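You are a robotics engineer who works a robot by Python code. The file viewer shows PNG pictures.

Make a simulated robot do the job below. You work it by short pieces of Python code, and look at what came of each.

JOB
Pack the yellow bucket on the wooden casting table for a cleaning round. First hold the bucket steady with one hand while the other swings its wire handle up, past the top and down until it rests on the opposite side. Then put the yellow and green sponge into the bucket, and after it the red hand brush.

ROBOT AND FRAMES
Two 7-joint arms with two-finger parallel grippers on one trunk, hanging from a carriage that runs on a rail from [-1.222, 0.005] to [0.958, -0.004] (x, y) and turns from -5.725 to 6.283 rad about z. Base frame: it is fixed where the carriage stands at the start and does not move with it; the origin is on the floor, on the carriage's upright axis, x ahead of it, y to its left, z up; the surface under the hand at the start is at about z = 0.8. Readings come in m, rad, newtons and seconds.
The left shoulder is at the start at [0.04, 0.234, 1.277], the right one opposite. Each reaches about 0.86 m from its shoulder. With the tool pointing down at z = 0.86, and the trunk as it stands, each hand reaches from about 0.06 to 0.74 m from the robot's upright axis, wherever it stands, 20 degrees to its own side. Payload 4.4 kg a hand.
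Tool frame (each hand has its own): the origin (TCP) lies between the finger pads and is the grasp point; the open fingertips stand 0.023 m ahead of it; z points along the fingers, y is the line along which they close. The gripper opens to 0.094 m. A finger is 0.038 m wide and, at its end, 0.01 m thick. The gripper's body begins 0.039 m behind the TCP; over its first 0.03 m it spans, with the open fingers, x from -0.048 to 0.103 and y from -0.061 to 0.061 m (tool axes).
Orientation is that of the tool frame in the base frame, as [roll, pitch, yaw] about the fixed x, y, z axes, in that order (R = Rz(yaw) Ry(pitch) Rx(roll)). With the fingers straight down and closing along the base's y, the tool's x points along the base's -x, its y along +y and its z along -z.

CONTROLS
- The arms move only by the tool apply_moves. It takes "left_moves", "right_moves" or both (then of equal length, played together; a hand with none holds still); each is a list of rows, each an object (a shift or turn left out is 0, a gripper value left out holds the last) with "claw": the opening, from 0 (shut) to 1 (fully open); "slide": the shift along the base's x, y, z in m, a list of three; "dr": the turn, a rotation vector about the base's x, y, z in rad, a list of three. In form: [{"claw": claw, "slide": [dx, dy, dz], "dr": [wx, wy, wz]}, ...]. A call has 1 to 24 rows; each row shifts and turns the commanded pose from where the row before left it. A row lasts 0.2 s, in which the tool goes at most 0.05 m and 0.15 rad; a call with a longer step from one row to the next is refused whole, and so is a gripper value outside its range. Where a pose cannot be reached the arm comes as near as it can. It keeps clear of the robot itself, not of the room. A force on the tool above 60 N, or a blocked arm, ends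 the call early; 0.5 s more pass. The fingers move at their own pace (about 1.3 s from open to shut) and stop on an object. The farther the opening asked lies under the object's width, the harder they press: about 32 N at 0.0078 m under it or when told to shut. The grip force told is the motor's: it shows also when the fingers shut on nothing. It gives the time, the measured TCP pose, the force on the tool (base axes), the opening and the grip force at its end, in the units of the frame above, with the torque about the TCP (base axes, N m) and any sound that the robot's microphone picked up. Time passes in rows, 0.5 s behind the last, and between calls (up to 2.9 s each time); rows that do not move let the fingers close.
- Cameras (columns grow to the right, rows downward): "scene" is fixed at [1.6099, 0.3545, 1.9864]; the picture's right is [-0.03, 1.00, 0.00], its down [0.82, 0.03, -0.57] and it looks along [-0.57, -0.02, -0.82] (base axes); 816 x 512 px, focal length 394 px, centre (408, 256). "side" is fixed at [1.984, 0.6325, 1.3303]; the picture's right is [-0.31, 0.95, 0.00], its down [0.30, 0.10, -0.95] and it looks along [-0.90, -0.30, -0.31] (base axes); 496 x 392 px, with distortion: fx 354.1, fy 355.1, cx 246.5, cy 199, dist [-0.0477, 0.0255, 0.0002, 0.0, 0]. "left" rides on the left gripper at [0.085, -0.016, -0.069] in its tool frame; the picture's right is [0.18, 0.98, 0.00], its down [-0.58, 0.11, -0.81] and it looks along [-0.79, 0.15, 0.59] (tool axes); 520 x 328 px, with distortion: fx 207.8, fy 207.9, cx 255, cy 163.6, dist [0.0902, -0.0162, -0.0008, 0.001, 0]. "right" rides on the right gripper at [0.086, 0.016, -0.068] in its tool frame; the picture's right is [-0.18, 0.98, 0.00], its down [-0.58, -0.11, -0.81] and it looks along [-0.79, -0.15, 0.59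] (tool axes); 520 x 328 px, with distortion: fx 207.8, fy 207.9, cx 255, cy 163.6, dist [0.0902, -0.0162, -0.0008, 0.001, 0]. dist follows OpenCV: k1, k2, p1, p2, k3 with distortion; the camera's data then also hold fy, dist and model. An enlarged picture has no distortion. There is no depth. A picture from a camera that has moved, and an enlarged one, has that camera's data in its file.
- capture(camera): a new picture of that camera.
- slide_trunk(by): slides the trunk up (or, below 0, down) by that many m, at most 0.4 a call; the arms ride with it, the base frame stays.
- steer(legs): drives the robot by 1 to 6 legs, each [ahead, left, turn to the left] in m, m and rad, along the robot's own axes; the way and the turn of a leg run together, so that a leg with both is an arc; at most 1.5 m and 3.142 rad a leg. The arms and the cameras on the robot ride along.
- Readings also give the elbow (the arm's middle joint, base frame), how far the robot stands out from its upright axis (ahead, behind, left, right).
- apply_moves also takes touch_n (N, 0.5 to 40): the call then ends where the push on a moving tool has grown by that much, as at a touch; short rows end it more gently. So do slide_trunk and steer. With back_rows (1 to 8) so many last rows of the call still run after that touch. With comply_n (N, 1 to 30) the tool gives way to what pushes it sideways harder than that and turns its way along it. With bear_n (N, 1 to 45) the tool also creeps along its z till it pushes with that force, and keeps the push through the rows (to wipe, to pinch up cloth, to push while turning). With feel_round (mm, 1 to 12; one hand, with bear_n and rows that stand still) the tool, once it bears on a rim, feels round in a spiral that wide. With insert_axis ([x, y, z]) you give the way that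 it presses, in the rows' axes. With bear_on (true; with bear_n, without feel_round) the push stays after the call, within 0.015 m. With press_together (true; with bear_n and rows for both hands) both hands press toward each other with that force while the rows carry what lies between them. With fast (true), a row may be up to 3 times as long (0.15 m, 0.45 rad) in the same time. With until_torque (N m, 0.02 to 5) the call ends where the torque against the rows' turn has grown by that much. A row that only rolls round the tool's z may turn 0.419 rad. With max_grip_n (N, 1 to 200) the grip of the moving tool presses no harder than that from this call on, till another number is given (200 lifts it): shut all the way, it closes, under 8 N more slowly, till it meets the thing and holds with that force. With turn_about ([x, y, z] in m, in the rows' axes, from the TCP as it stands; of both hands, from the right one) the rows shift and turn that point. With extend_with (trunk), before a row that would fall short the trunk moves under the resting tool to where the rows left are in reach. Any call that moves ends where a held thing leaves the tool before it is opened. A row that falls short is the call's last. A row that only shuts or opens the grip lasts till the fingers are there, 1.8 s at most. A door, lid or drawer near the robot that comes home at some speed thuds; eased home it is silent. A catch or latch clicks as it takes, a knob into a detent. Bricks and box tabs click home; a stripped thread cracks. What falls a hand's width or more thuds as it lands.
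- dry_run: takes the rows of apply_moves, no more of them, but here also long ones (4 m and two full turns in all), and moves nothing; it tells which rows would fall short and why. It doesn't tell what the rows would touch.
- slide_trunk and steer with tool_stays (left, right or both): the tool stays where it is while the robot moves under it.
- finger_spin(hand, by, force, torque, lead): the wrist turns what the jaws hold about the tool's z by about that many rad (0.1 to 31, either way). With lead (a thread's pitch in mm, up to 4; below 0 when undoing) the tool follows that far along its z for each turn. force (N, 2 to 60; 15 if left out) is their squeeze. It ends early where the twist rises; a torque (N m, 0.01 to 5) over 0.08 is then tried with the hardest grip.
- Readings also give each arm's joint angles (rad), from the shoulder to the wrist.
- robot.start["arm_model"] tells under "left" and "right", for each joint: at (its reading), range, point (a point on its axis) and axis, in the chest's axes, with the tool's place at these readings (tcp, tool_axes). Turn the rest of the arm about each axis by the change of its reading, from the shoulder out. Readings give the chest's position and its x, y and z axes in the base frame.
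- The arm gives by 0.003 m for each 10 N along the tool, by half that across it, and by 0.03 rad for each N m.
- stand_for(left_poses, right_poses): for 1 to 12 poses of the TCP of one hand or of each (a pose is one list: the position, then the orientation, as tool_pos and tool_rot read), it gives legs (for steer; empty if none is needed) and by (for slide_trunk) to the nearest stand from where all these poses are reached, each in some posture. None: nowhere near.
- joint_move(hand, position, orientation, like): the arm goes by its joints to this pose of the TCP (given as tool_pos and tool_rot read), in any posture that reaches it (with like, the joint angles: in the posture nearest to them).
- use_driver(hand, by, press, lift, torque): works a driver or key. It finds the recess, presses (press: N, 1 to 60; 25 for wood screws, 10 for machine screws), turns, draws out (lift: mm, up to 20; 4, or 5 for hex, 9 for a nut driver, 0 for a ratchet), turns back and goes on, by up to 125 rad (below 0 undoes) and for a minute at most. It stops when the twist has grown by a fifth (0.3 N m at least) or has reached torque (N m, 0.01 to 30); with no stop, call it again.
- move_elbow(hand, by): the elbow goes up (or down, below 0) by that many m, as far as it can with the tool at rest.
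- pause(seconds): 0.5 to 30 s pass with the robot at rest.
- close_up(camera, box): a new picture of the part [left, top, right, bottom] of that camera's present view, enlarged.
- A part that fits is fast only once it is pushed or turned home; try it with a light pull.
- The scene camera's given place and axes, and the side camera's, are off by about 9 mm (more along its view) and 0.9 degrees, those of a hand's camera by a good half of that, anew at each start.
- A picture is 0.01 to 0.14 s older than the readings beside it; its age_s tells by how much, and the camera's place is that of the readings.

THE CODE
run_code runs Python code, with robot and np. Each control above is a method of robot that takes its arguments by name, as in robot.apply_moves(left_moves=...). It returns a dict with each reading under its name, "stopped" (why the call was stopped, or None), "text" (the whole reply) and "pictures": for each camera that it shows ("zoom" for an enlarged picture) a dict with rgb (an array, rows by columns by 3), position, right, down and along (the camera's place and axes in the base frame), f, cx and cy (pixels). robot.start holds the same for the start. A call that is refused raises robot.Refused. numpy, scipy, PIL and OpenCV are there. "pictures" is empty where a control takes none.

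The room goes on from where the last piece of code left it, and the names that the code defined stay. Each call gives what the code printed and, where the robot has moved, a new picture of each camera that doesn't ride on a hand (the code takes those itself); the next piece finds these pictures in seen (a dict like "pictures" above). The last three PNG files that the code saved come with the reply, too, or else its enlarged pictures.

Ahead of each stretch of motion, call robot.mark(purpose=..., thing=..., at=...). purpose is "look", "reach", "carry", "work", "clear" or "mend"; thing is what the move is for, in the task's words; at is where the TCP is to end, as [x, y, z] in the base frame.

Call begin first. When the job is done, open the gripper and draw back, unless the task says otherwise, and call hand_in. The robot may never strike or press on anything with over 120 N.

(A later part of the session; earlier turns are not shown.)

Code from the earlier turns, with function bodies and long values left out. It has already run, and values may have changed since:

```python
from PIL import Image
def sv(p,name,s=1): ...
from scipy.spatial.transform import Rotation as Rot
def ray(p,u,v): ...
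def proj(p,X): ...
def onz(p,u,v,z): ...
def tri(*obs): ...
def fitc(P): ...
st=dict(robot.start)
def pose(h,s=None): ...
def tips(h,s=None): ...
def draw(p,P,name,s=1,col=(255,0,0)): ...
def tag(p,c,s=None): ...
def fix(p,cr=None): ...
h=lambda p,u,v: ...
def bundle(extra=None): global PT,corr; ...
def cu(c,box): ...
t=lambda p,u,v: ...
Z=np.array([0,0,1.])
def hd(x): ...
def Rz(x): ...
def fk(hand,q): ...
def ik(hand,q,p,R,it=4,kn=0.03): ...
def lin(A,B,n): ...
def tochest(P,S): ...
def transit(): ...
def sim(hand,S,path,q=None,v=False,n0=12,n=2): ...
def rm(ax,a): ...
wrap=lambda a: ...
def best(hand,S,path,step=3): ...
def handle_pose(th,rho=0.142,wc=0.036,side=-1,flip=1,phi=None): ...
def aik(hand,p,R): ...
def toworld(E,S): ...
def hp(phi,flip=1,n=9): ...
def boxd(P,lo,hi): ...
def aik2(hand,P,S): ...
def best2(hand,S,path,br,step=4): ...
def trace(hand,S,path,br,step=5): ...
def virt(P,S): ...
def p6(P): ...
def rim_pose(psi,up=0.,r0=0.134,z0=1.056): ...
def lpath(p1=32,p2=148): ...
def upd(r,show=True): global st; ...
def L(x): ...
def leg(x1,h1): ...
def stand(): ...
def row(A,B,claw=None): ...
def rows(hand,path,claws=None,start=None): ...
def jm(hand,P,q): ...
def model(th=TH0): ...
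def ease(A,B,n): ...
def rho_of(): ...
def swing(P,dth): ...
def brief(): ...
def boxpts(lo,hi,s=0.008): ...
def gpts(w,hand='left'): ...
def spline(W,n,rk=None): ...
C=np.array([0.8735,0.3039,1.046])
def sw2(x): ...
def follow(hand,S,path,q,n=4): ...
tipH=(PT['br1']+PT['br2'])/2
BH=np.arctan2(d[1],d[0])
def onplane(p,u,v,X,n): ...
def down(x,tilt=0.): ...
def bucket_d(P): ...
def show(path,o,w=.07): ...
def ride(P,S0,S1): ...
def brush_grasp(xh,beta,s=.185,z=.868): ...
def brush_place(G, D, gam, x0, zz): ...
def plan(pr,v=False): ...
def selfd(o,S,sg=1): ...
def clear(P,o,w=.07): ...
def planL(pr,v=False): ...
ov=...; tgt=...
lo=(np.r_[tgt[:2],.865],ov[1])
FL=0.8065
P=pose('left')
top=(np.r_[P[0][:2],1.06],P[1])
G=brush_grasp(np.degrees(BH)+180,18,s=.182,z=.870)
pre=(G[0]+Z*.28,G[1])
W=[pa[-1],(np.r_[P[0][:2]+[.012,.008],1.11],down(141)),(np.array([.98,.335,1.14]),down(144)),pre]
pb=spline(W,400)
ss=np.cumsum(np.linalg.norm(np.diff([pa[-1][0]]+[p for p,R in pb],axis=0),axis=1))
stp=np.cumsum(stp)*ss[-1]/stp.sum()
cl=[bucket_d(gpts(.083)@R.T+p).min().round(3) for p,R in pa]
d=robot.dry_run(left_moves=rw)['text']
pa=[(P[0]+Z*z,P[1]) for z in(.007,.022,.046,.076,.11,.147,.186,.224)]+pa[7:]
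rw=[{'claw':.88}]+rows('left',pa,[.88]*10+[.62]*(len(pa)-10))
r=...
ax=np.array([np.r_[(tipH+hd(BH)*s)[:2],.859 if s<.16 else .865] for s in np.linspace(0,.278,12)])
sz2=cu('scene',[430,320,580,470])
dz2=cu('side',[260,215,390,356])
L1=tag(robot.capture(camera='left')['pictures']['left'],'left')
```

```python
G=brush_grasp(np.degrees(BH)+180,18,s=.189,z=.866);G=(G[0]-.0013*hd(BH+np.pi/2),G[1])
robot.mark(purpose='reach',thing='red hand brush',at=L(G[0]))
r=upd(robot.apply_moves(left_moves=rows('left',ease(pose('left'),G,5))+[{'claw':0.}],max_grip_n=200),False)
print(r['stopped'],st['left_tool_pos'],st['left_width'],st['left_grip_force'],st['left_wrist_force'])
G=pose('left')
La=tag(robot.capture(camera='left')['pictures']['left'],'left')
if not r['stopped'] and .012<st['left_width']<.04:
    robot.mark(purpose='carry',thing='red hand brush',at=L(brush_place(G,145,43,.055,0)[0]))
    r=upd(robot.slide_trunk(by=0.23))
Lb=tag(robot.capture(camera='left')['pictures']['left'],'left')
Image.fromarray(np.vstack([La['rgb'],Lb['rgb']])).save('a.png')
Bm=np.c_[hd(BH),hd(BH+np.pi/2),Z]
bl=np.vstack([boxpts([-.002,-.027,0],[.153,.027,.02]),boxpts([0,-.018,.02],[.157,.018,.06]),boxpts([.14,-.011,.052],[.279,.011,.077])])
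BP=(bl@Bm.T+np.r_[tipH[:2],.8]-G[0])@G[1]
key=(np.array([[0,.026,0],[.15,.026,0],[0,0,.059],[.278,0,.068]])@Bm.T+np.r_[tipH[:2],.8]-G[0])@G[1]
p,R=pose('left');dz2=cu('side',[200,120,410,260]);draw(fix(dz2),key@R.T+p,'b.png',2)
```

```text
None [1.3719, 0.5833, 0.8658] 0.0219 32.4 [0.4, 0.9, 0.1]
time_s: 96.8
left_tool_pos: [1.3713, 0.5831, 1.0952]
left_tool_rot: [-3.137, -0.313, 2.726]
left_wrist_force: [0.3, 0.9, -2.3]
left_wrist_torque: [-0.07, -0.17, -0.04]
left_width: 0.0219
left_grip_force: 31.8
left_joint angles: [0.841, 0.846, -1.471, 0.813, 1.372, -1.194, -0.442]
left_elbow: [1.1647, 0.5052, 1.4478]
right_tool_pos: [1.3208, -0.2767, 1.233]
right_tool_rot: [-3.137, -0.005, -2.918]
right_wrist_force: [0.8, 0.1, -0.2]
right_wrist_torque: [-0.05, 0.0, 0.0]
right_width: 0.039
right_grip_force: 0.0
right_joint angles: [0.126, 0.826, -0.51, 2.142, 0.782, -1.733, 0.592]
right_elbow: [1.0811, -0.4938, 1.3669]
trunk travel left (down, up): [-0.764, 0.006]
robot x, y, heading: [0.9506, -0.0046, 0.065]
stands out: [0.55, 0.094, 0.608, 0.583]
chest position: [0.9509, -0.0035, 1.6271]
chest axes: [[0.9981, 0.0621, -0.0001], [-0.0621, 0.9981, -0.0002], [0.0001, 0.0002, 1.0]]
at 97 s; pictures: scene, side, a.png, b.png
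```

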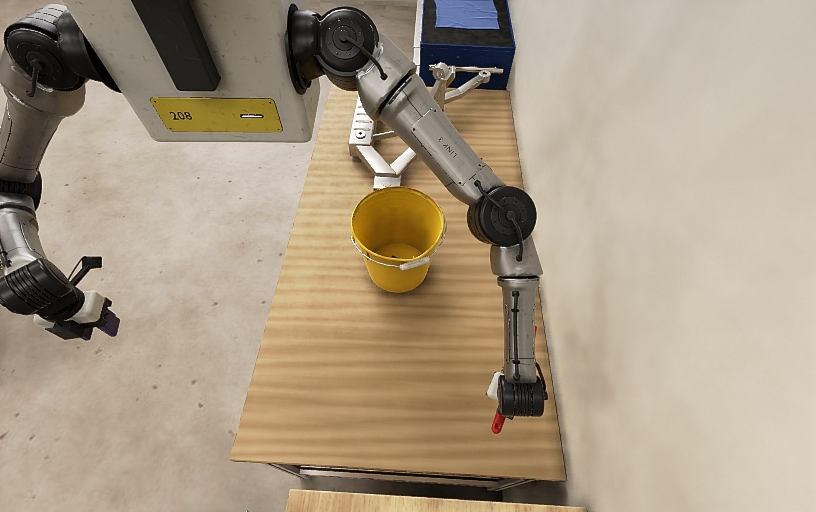

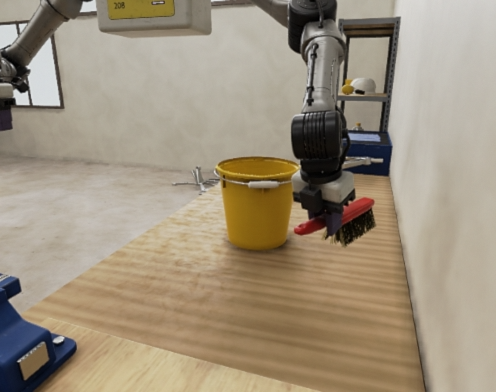

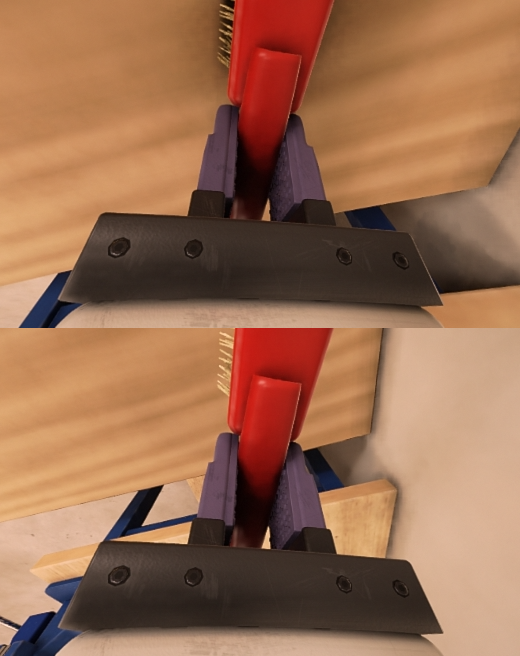

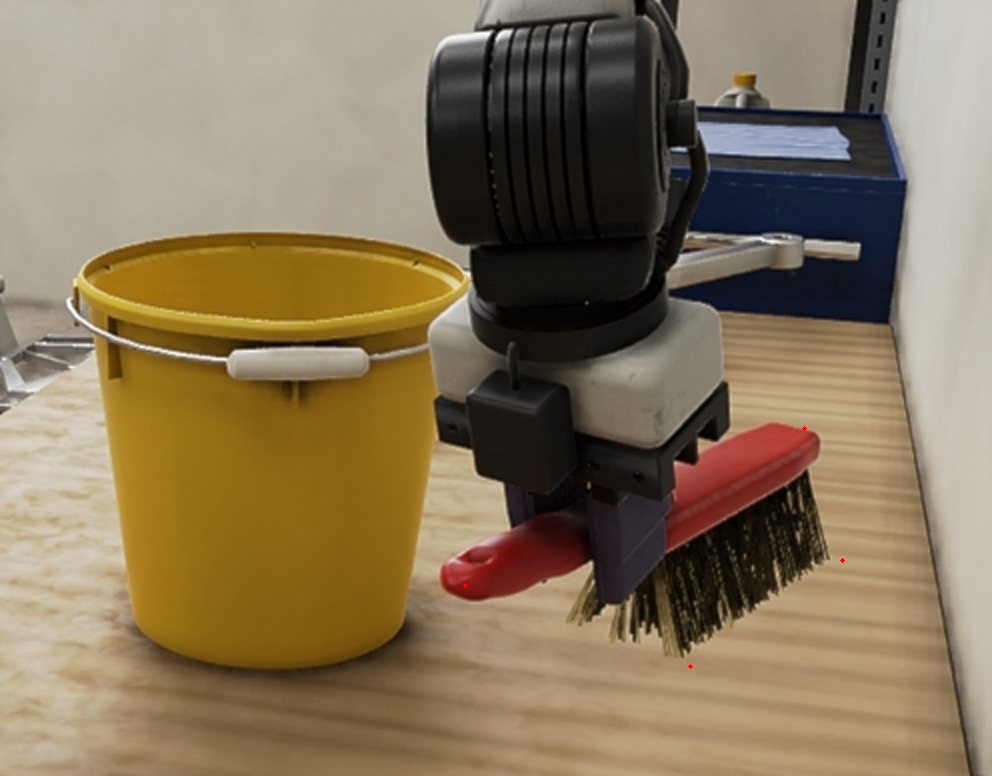

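```python
D=145
def resample(path,start,vmax=.044,wmax=.11):
    Ps=[start]+path
    c=np.cumsum([max(np.linalg.norm(b[0]-a[0])/vmax,np.linalg.norm(Rot.from_matrix(b[1]@a[1].T).as_rotvec())/wmax) for a,b in zip(Ps,Ps[1:])])
    n=int(np.ceil(c[-1]-2.1));stp=np.array([.35,.7]+[1]*n+[.7,.35]);stp=np.cumsum(stp)*c[-1]/stp.sum()
    return [path[min(len(path)-1,np.searchsorted(c,s))] for s in stp]
w1=brush_place(G,D+3,3,.03,.295);w1=(w1[0]+[.10,.19,0],w1[1])
w2=brush_place(G,D,8,.045,.285);w2=(w2[0]+[.015,.035,0],w2[1])
W=[pose('left'),w1,w2,brush_place(G,D,27,.058,.205),brush_place(G,D,40,.058,.125),brush_place(G,D,41,.057,.06)]
pa=resample(spline(W,600),pose('left'));rw=rows('left',pa)
cl=np.array([[bucket_d(BP@R.T+p).min(),bucket_d(gpts(.022)@R.T+p).min()] for p,R in pa]);print(len(rw),cl.T.round(3))
o=follow('left',stand(),pa,st['left_joint angles'],2);print(min(x[2] for x in o),max(x[1] for x in o),max(x[3][1] for x in o),max(np.linalg.norm(x['slide']) for x in rw),max(np.linalg.norm(x['dr']) for x in rw))
d=robot.dry_run(left_moves=rw)['text'];print(d)
if 'every row' in d and cl[:-5].min()>.02 and cl.min()>.008 and len(rw)<=24:
    r=upd(robot.apply_moves(left_moves=rw))
p,R=pose('left');dz2=cu('side',[175,70,345,255]);draw(fix(dz2),key@R.T+p,'b.png',2)
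sz2=cu('scene',[320,150,490,290]);draw(fix(sz2),np.vstack([key@R.T+p,model(np.radians(183))]),'c.png',2)
sv(robot.capture(camera='left')['pictures']['left'],'a.png',2)
```

```text
21 [[0.289 0.266 0.235 0.204 0.172 0.143 0.113 0.084 0.053 0.037 0.036 0.035 0.048 0.049 0.048 0.043 0.035 0.026 0.019 0.015 0.014]
 [0.354 0.335 0.305 0.271 0.237 0.205 0.174 0.144 0.118 0.103 0.096 0.093 0.092 0.088 0.082 0.077 0.069 0.063 0.054 0.042 0.036]]
0.028005897889349818 1.3661859635247051e-09 0.6017732741472955 0.04341790900539541 0.10706878089230885
every row is in reach
time_s: 101.5
left_tool_pos: [0.9075, 0.2776, 1.0402]
left_tool_rot: [-3.137, 0.397, 2.534]
left_wrist_force: [-0.2, 0.4, -1.3]
left_wrist_torque: [-0.06, -0.1, -0.01]
left_width: 0.0219
left_grip_force: 32.0
left_joint angles: [-0.024, 1.042, -1.873, 1.899, -0.869, -0.86, 1.609]
left_elbow: [0.9427, 0.54, 1.414]
right_tool_pos: [1.3214, -0.274, 1.2363]
right_tool_rot: [-3.137, -0.005, -2.918]
right_wrist_force: [0.1, -0.4, 0.4]
right_wrist_torque: [0.02, -0.01, -0.04]
right_width: 0.039
right_grip_force: 0.0
right_joint angles: [0.127, 0.826, -0.51, 2.143, 0.784, -1.735, 0.592]
right_elbow: [1.0845, -0.4975, 1.3656]
left joints allow a turn about the tool's z of: [4.887, -4.538]
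trunk travel left (down, up): [-0.764, 0.006]
robot x, y, heading: [0.9506, -0.0045, 0.065]
stands out: [0.407, 0.151, 0.619, 0.583]
chest position: [0.951, -0.0034, 1.627]
chest axes: [[0.9981, 0.062, 0.0], [-0.062, 0.9981, 0.0], [0.0, 0.0, 1.0]]
at 101 s; pictures: scene, side, b.png, c.png, a.png
```

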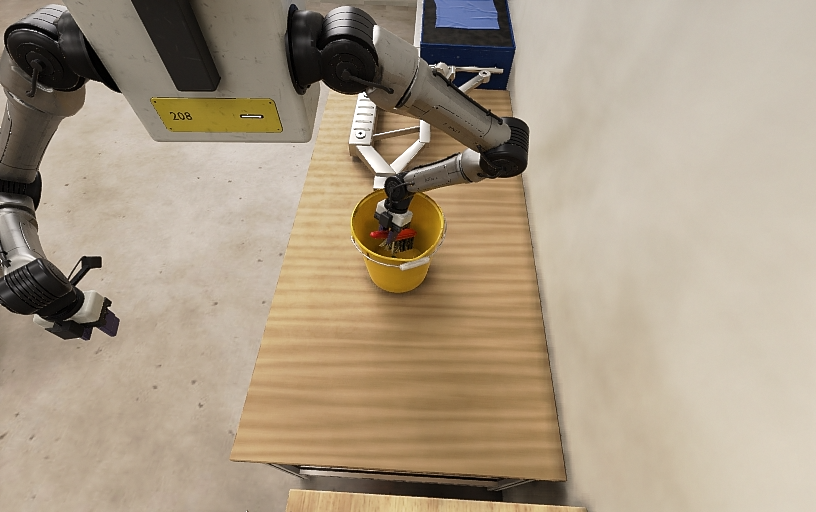

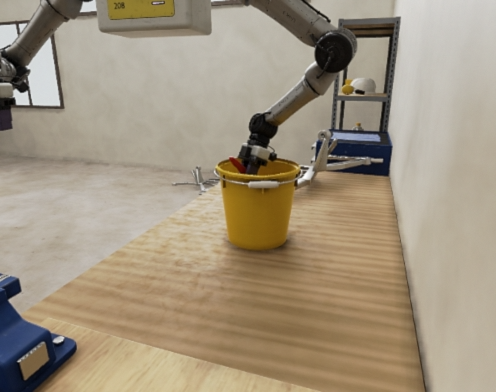

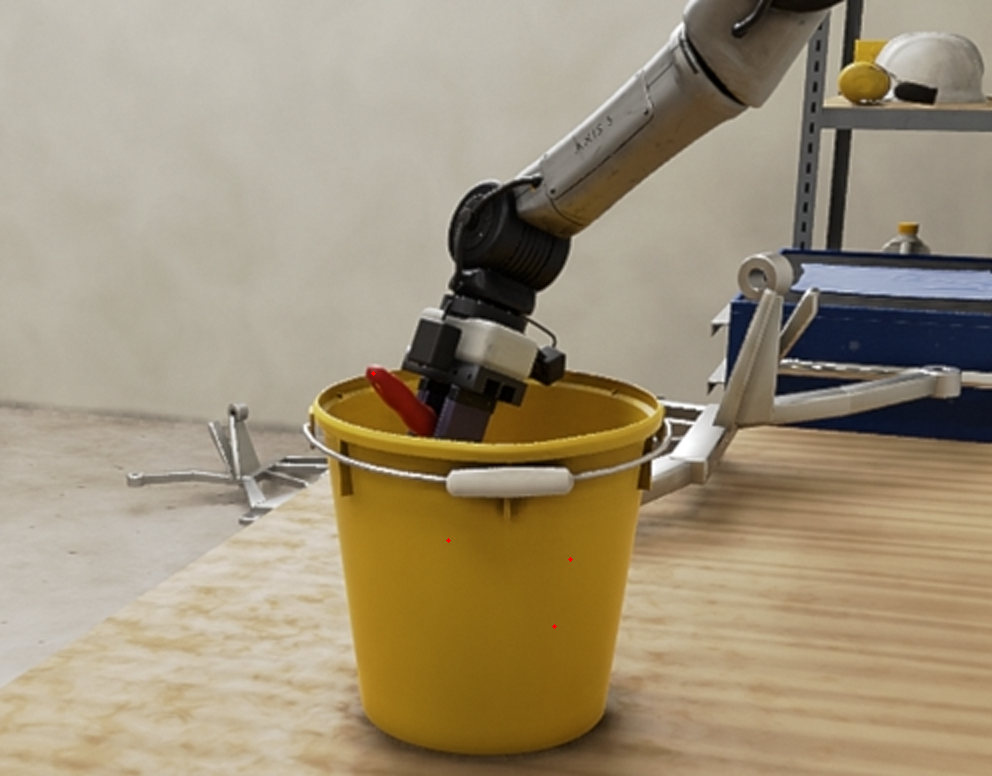

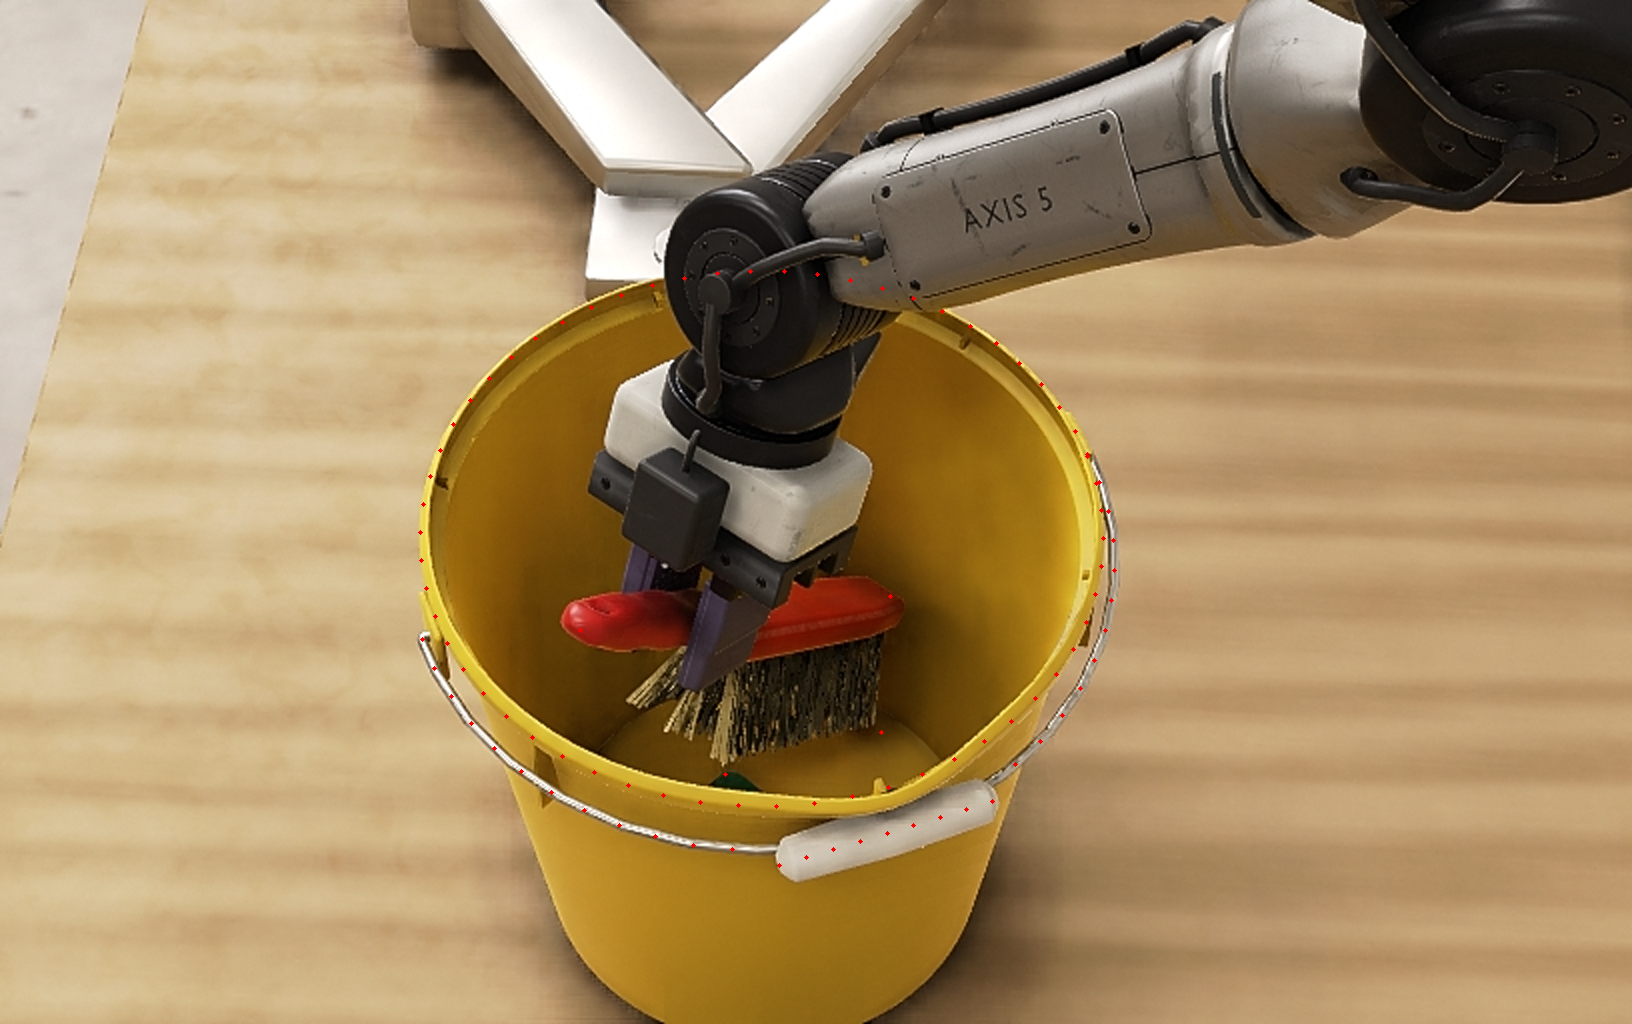

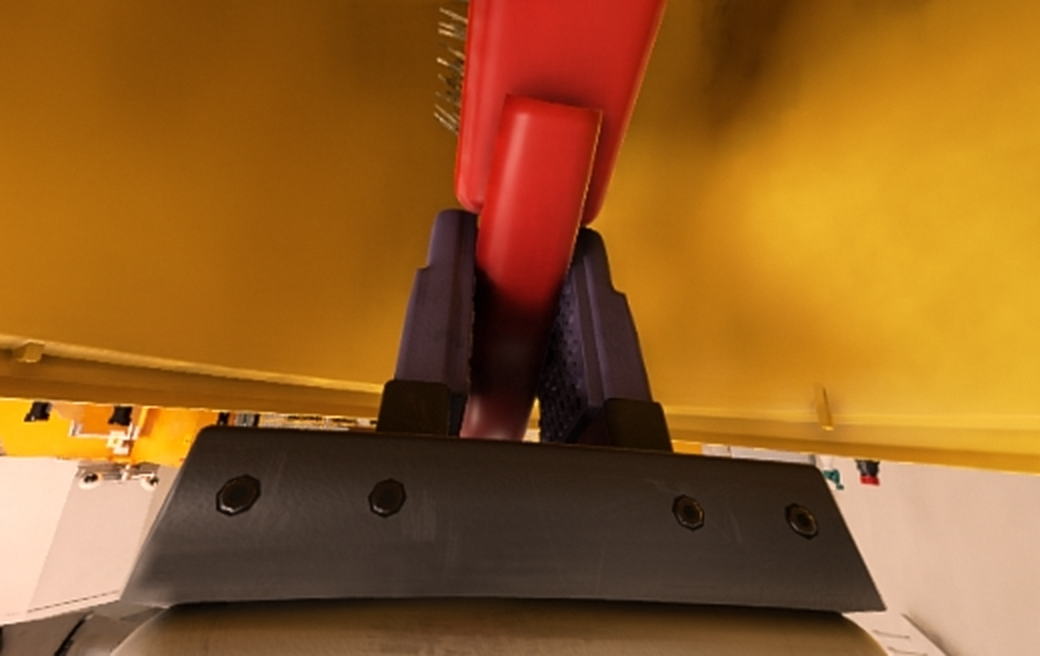

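```python
A=pose('left');B=brush_place(G,D,39.5,.0575,-.006)
pa=lin(A,B,66);pa=[pa[i-1] for i in(4,9,14,19,24,29,34,39,44,49,53,56,59,61,63,65,66)]
r=upd(robot.apply_moves(left_moves=rows('left',pa),touch_n=2.2))
print(brush_place(G,D,39.5,.0575,0)[0])
sz2=cu('scene',[320,150,490,290]);draw(fix(sz2),model(np.radians(183)),'c.png',2)
sv(robot.capture(camera='left')['pictures']['left'],'a.png',2)
```

```text
time_s: 105.5
left_tool_pos: [0.9111, 0.2776, 0.971]
left_tool_rot: [3.132, 0.373, 2.529]
left_wrist_force: [-1.2, 0.5, -3.4]
left_wrist_torque: [-0.11, -0.17, -0.02]
left_width: 0.0219
left_grip_force: 31.5
left_joint angles: [-0.021, 0.899, -1.848, 1.644, -0.864, -0.78, 1.689]
left_elbow: [0.9451, 0.505, 1.3695]
right_tool_pos: [1.3213, -0.2741, 1.2362]
right_tool_rot: [-3.137, -0.005, -2.918]
right_wrist_force: [0.0, 0.6, 0.9]
right_wrist_torque: [0.02, -0.03, -0.01]
right_width: 0.039
right_grip_force: 0.0
right_joint angles: [0.126, 0.826, -0.51, 2.142, 0.782, -1.733, 0.592]
right_elbow: [1.0807, -0.4975, 1.3705]
left joints allow a turn about the tool's z of: [5.061, -4.712]
trunk travel left (down, up): [-0.764, 0.006]
robot x, y, heading: [0.9506, -0.0045, 0.065]
stands out: [0.407, 0.147, 0.586, 0.583]
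chest position: [0.9503, -0.0041, 1.628]
chest axes: [[0.9981, 0.062, 0.0], [-0.062, 0.9981, 0.0], [0.0, 0.0, 1.0]]
[0.9111 0.2766 0.9774]
at 105 s; pictures: scene, side, c.png, a.png
```

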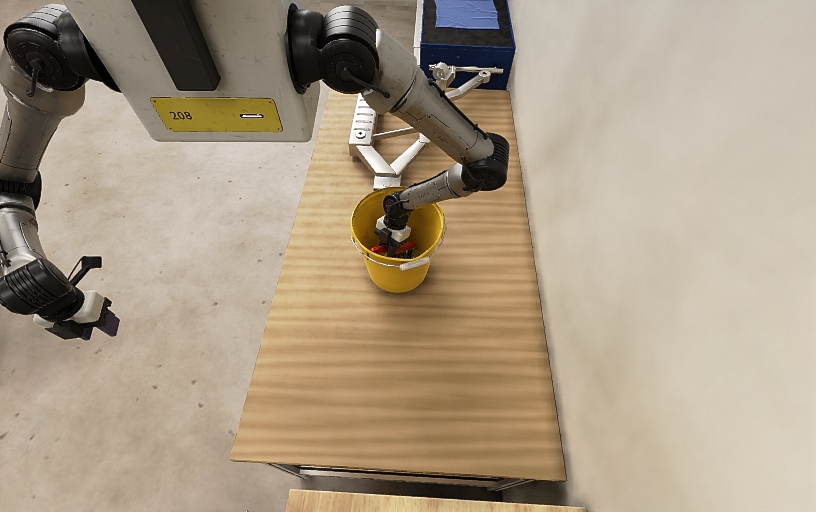

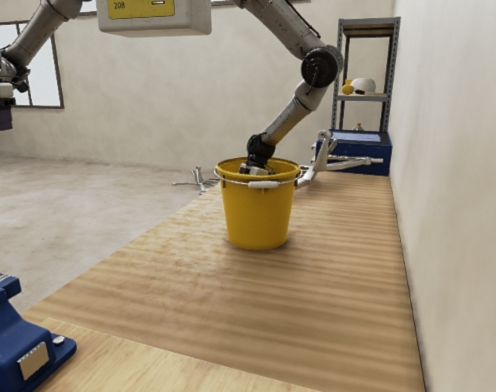

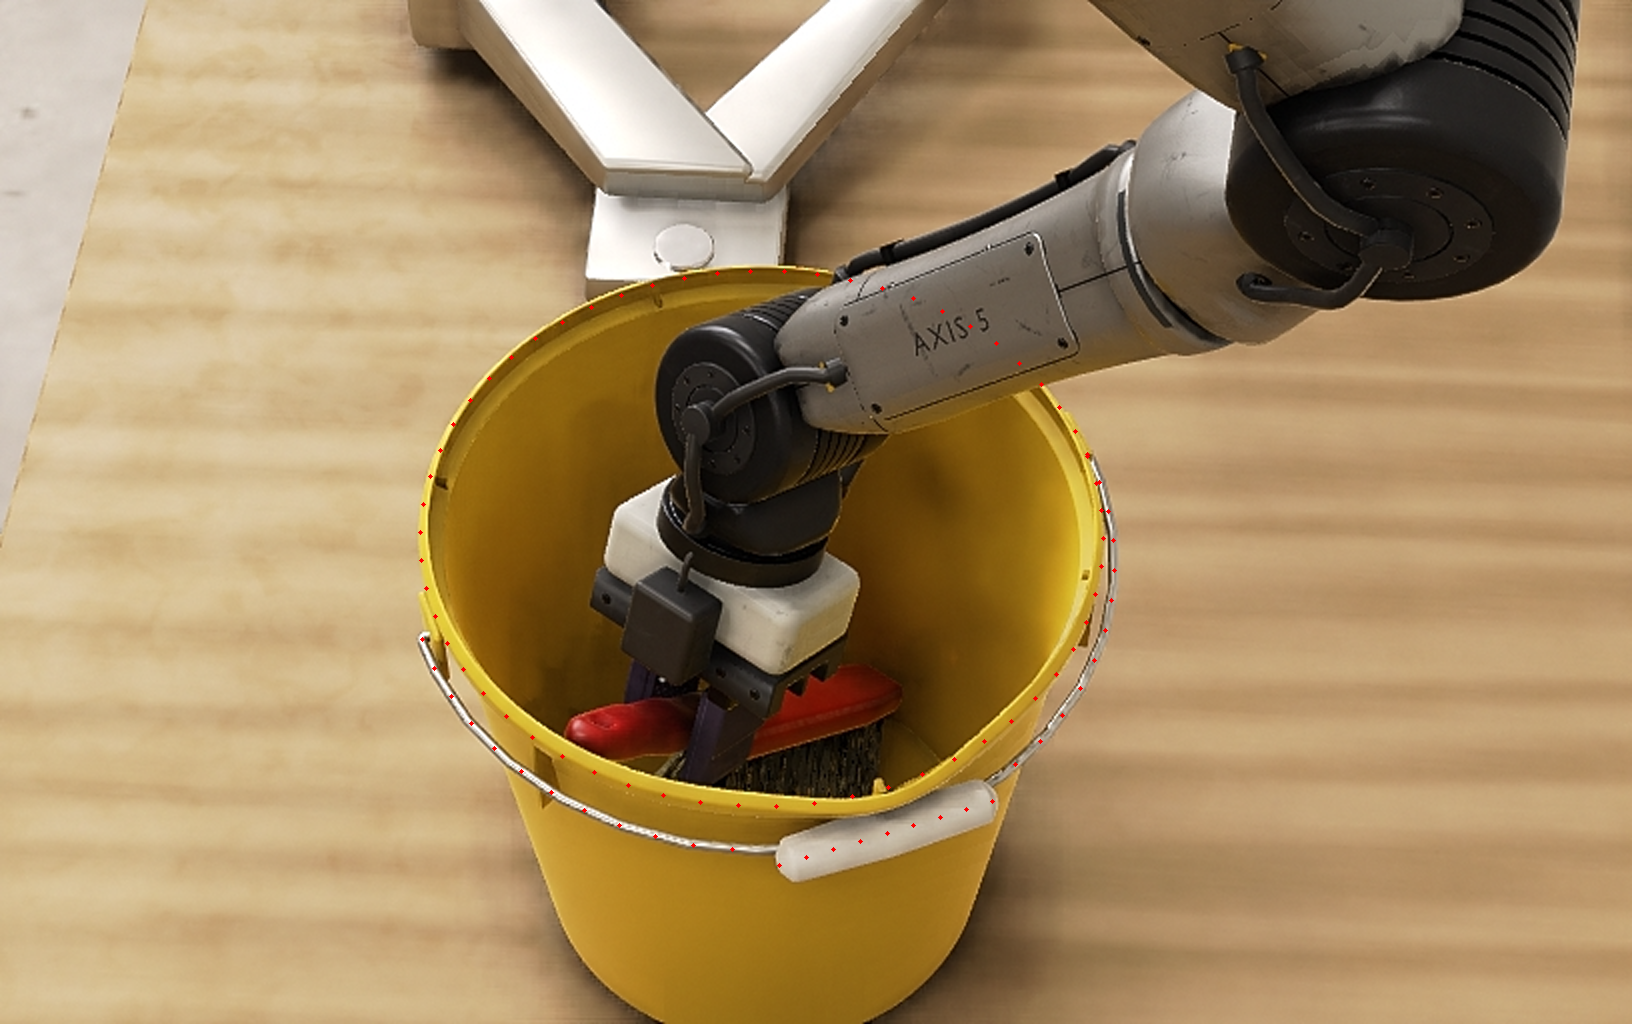

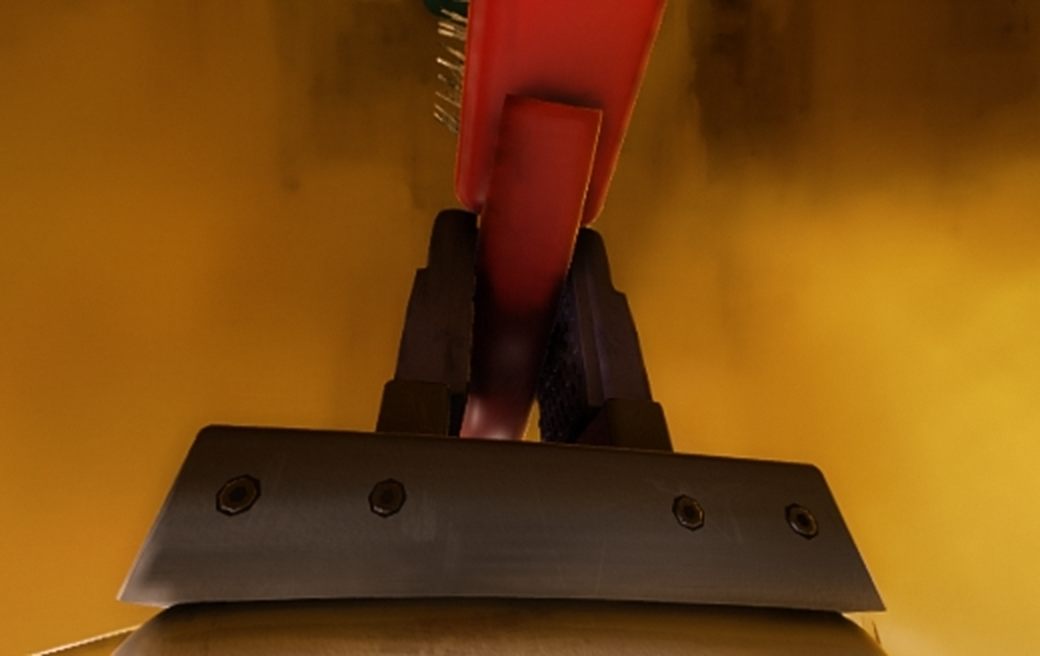

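```python
r=upd(robot.pause(seconds=0.6),False);print({k:v for k,v in r.items() if 'force' in k or 'torque' in k})
p,R=pose('left');K=key@R.T+p;print(K,np.linalg.norm(K[:,:2]-C[:2],axis=1))
sz2=cu('scene',[350,210,450,275]);draw(fix(sz2),K,'c.png',2)
```

```text
{'left_wrist_force': [-1.1, 0.4, -2.3], 'left_mean force': [0.04, 0.32, -2.04], 'left_wrist_torque': [-0.08, -0.14, 0.02], 'left_grip_force': 32.3, 'right_wrist_force': [-0.5, 0.4, -0.4], 'right_mean force': [0.23, -0.08, 0.08], 'right_wrist_torque': [0.01, -0.03, 0.0], 'right_grip_force': 0.0}
[[0.8419 0.3602 0.8003]
 [0.9364 0.2933 0.8957]
 [0.796  0.36   0.8456]
 [0.9665 0.2393 1.0293]] [0.0645 0.0638 0.0956 0.1132]
at 106 s; pictures: scene, side, c.png
```

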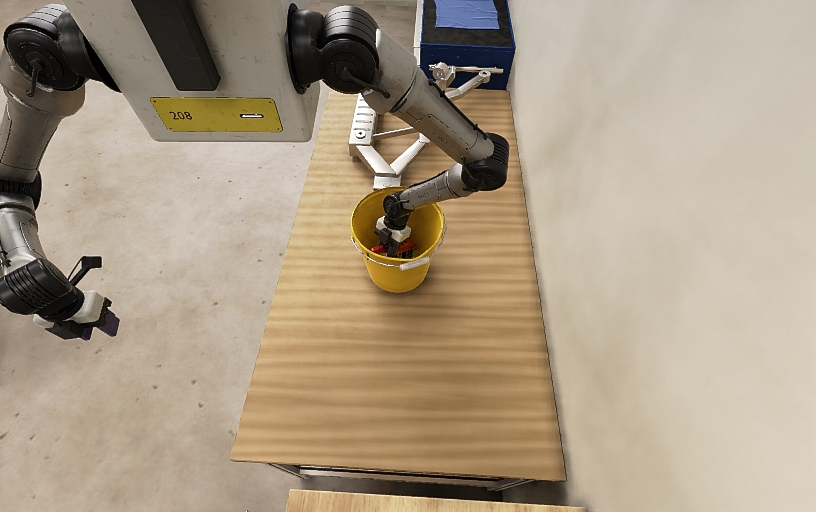

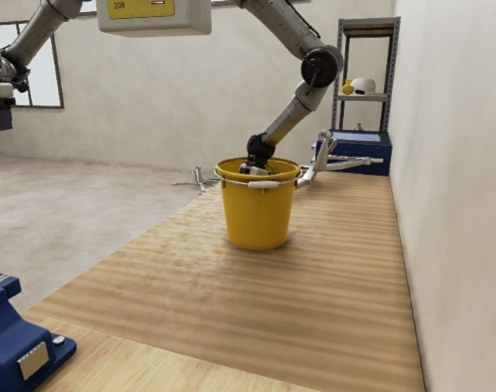

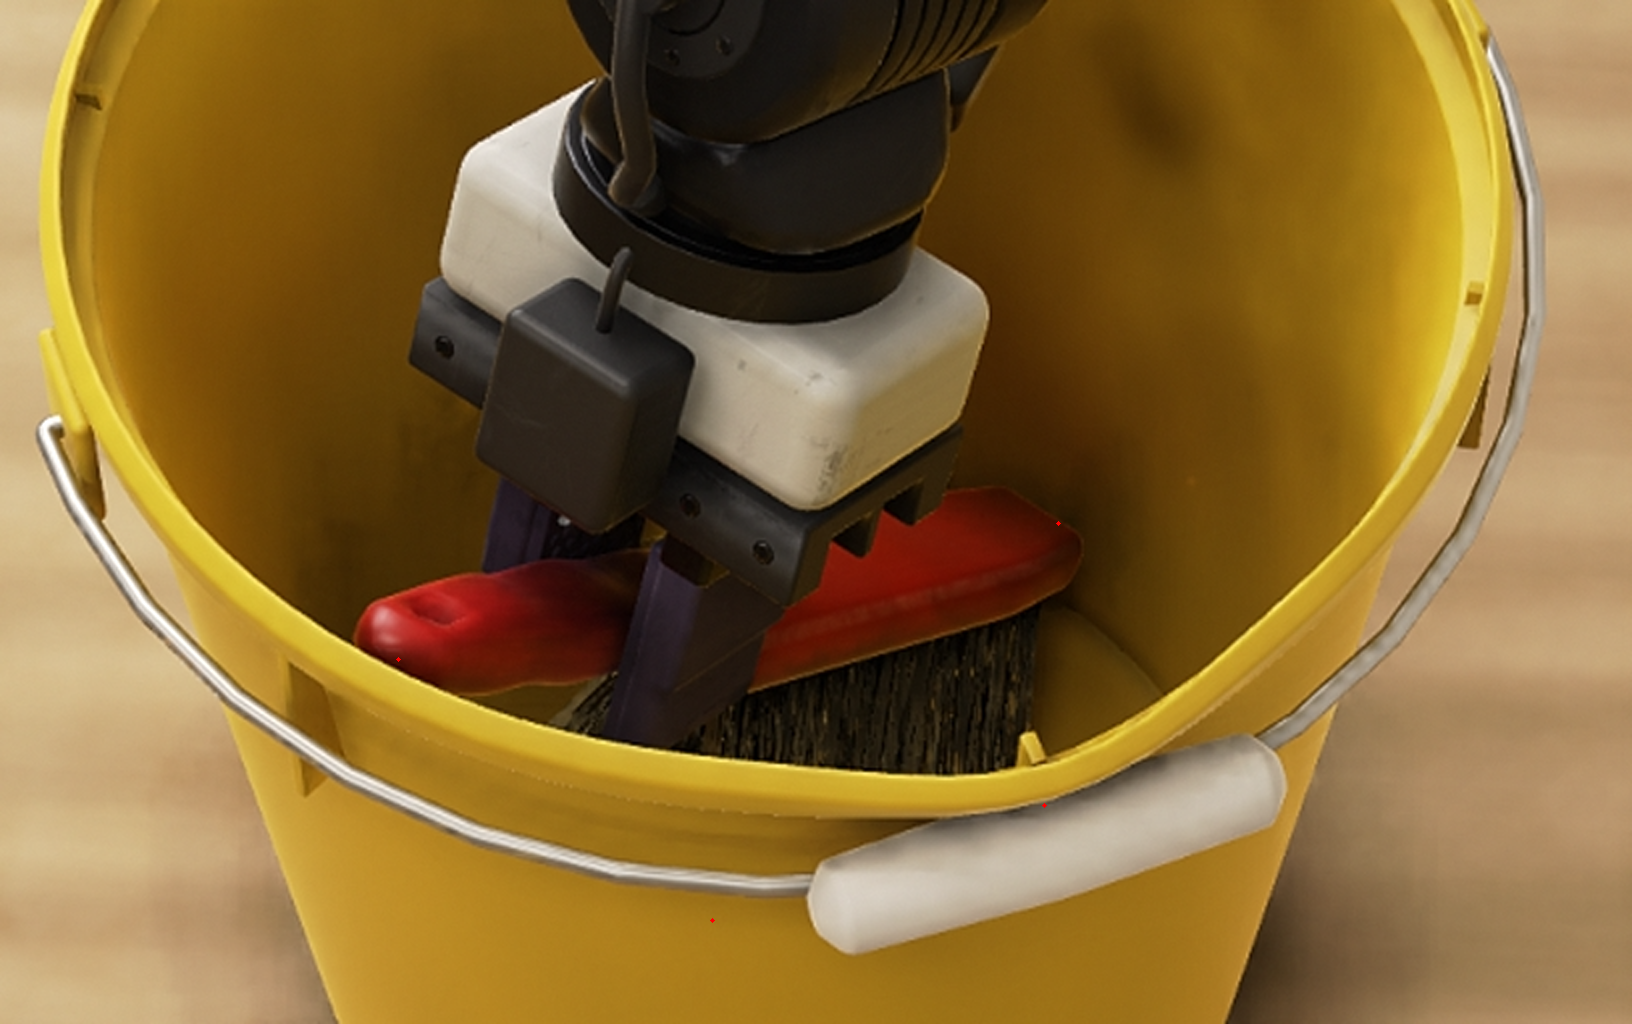

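```python
r=upd(robot.apply_moves(left_moves=[{'slide':[0,0,-.0015]}]*9,touch_n=2.0))
```

```text
time_s: 107.1
left_tool_pos: [0.9112, 0.2776, 0.9709]
left_tool_rot: [3.132, 0.373, 2.529]
left_wrist_force: [-0.7, 0.8, -2.7]
left_wrist_torque: [-0.12, -0.17, 0.02]
left_width: 0.0219
left_grip_force: 32.4
left_joint angles: [-0.023, 0.899, -1.848, 1.644, -0.866, -0.778, 1.689]
left_elbow: [0.9428, 0.5027, 1.3721]
right_tool_pos: [1.3213, -0.2741, 1.2362]
right_tool_rot: [-3.137, -0.005, -2.918]
right_wrist_force: [-0.5, -0.1, 0.1]
right_wrist_torque: [0.01, 0.01, 0.01]
right_width: 0.039
right_grip_force: 0.1
right_joint angles: [0.126, 0.826, -0.51, 2.142, 0.782, -1.733, 0.592]
right_elbow: [1.0807, -0.4975, 1.3705]
left joints allow a turn about the tool's z of: [5.061, -4.712]
trunk travel left (down, up): [-0.765, 0.005]
robot x, y, heading: [0.9506, -0.0046, 0.065]
stands out: [0.407, 0.147, 0.586, 0.583]
chest position: [0.9503, -0.0041, 1.628]
chest axes: [[0.9981, 0.062, -0.0001], [-0.062, 0.9981, 0.0], [0.0001, 0.0, 1.0]]
stopped in row 2 (left hand): the force on the tool changed by as much as was asked; the commanded pose now lies on the row's line, as far along as the tool got
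at 107 s; pictures: scene, side
```

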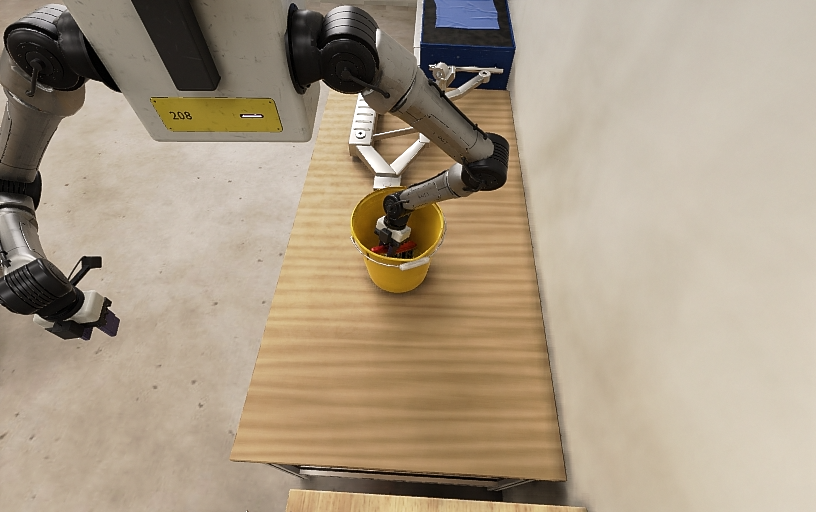

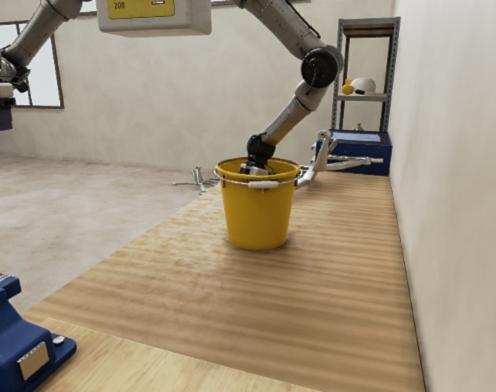

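```python
P=pose('left')
Rf=Rot.from_rotvec(hd(np.radians(145-90))*np.radians(10)).as_matrix()@down(145);fin=(np.array([.79,.43,1.215]),Rf);print(Rf[:,2])
m_=lin(P,fin,4)
W=[P,(P[0]+[-.002,.0015,.06],P[1]),(P[0]+[-.02,.02,.15],m_[0][1]),fin]
pa=resample(spline(W,400),P,vmax=.035);rw=[{'claw':.55},{},{}]+rows('left',pa,[.55]*4+[1.]*(len(pa)-4))
o=follow('left',stand(),pa,st['left_joint angles'],2);print(min(x[2] for x in o),max(x[1] for x in o),max(x[3][1] for x in o),np.array([bucket_d(gpts(.094)@R.T+p).min() for p,R in pa]))
d=robot.dry_run(left_moves=rw)['text'];print(d)
if 'every row' in d:
    robot.mark(purpose='clear',thing='red hand brush',at=L(fin[0]))
    r=upd(robot.apply_moves(left_moves=rw))
dz2=cu('side',[175,70,345,255]);sv(dz2,'b.png',2)
sz2=cu('scene',[320,165,490,305]);draw(fix(sz2),model(np.radians(183)),'c.png',2)
sv(robot.capture(camera='left')['pictures']['left'],'a.png',2)
```

```text
[-0.1422  0.0996 -0.9848]
0.168963165073992 5.414133569310869e-11 0.609516351326381 [0.0231 0.0265 0.0323 0.0405 0.0548 0.0755 0.0858 0.0962 0.1097 0.1183 0.1231 0.1241]
every row is in reach
time_s: 111.2
left_tool_pos: [0.7903, 0.4303, 1.2155]
left_tool_rot: [3.141, -0.172, 2.533]
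left_wrist_force: [0.0, 0.0, 0.5]
left_wrist_torque: [0.02, 0.03, 0.03]
left_width: 0.0936
left_grip_force: 0.0
left_joint angles: [-0.105, 1.593, -2.005, 2.283, -0.532, -0.878, 1.302]
left_elbow: [0.935, 0.6048, 1.6061]
right_tool_pos: [1.3214, -0.2739, 1.2362]
right_tool_rot: [-3.137, -0.005, -2.918]
right_wrist_force: [0.0, -0.7, -1.0]
right_wrist_torque: [0.0, 0.0, 0.01]
right_width: 0.039
right_grip_force: 0.0
right_joint angles: [0.126, 0.826, -0.51, 2.143, 0.782, -1.733, 0.592]
right_elbow: [1.0843, -0.4974, 1.3678]
left joints allow a turn about the tool's z of: [4.189, -1.571]
trunk travel left (down, up): [-0.765, 0.005]
robot x, y, heading: [0.9506, -0.0045, 0.065]
stands out: [0.407, 0.229, 0.68, 0.583]
chest position: [0.9503, -0.004, 1.6276]
chest axes: [[0.9981, 0.062, 0.0], [-0.062, 0.9981, 0.0001], [0.0, -0.0001, 1.0]]
at 111 s; pictures: scene, side, b.png, c.png, a.png
```

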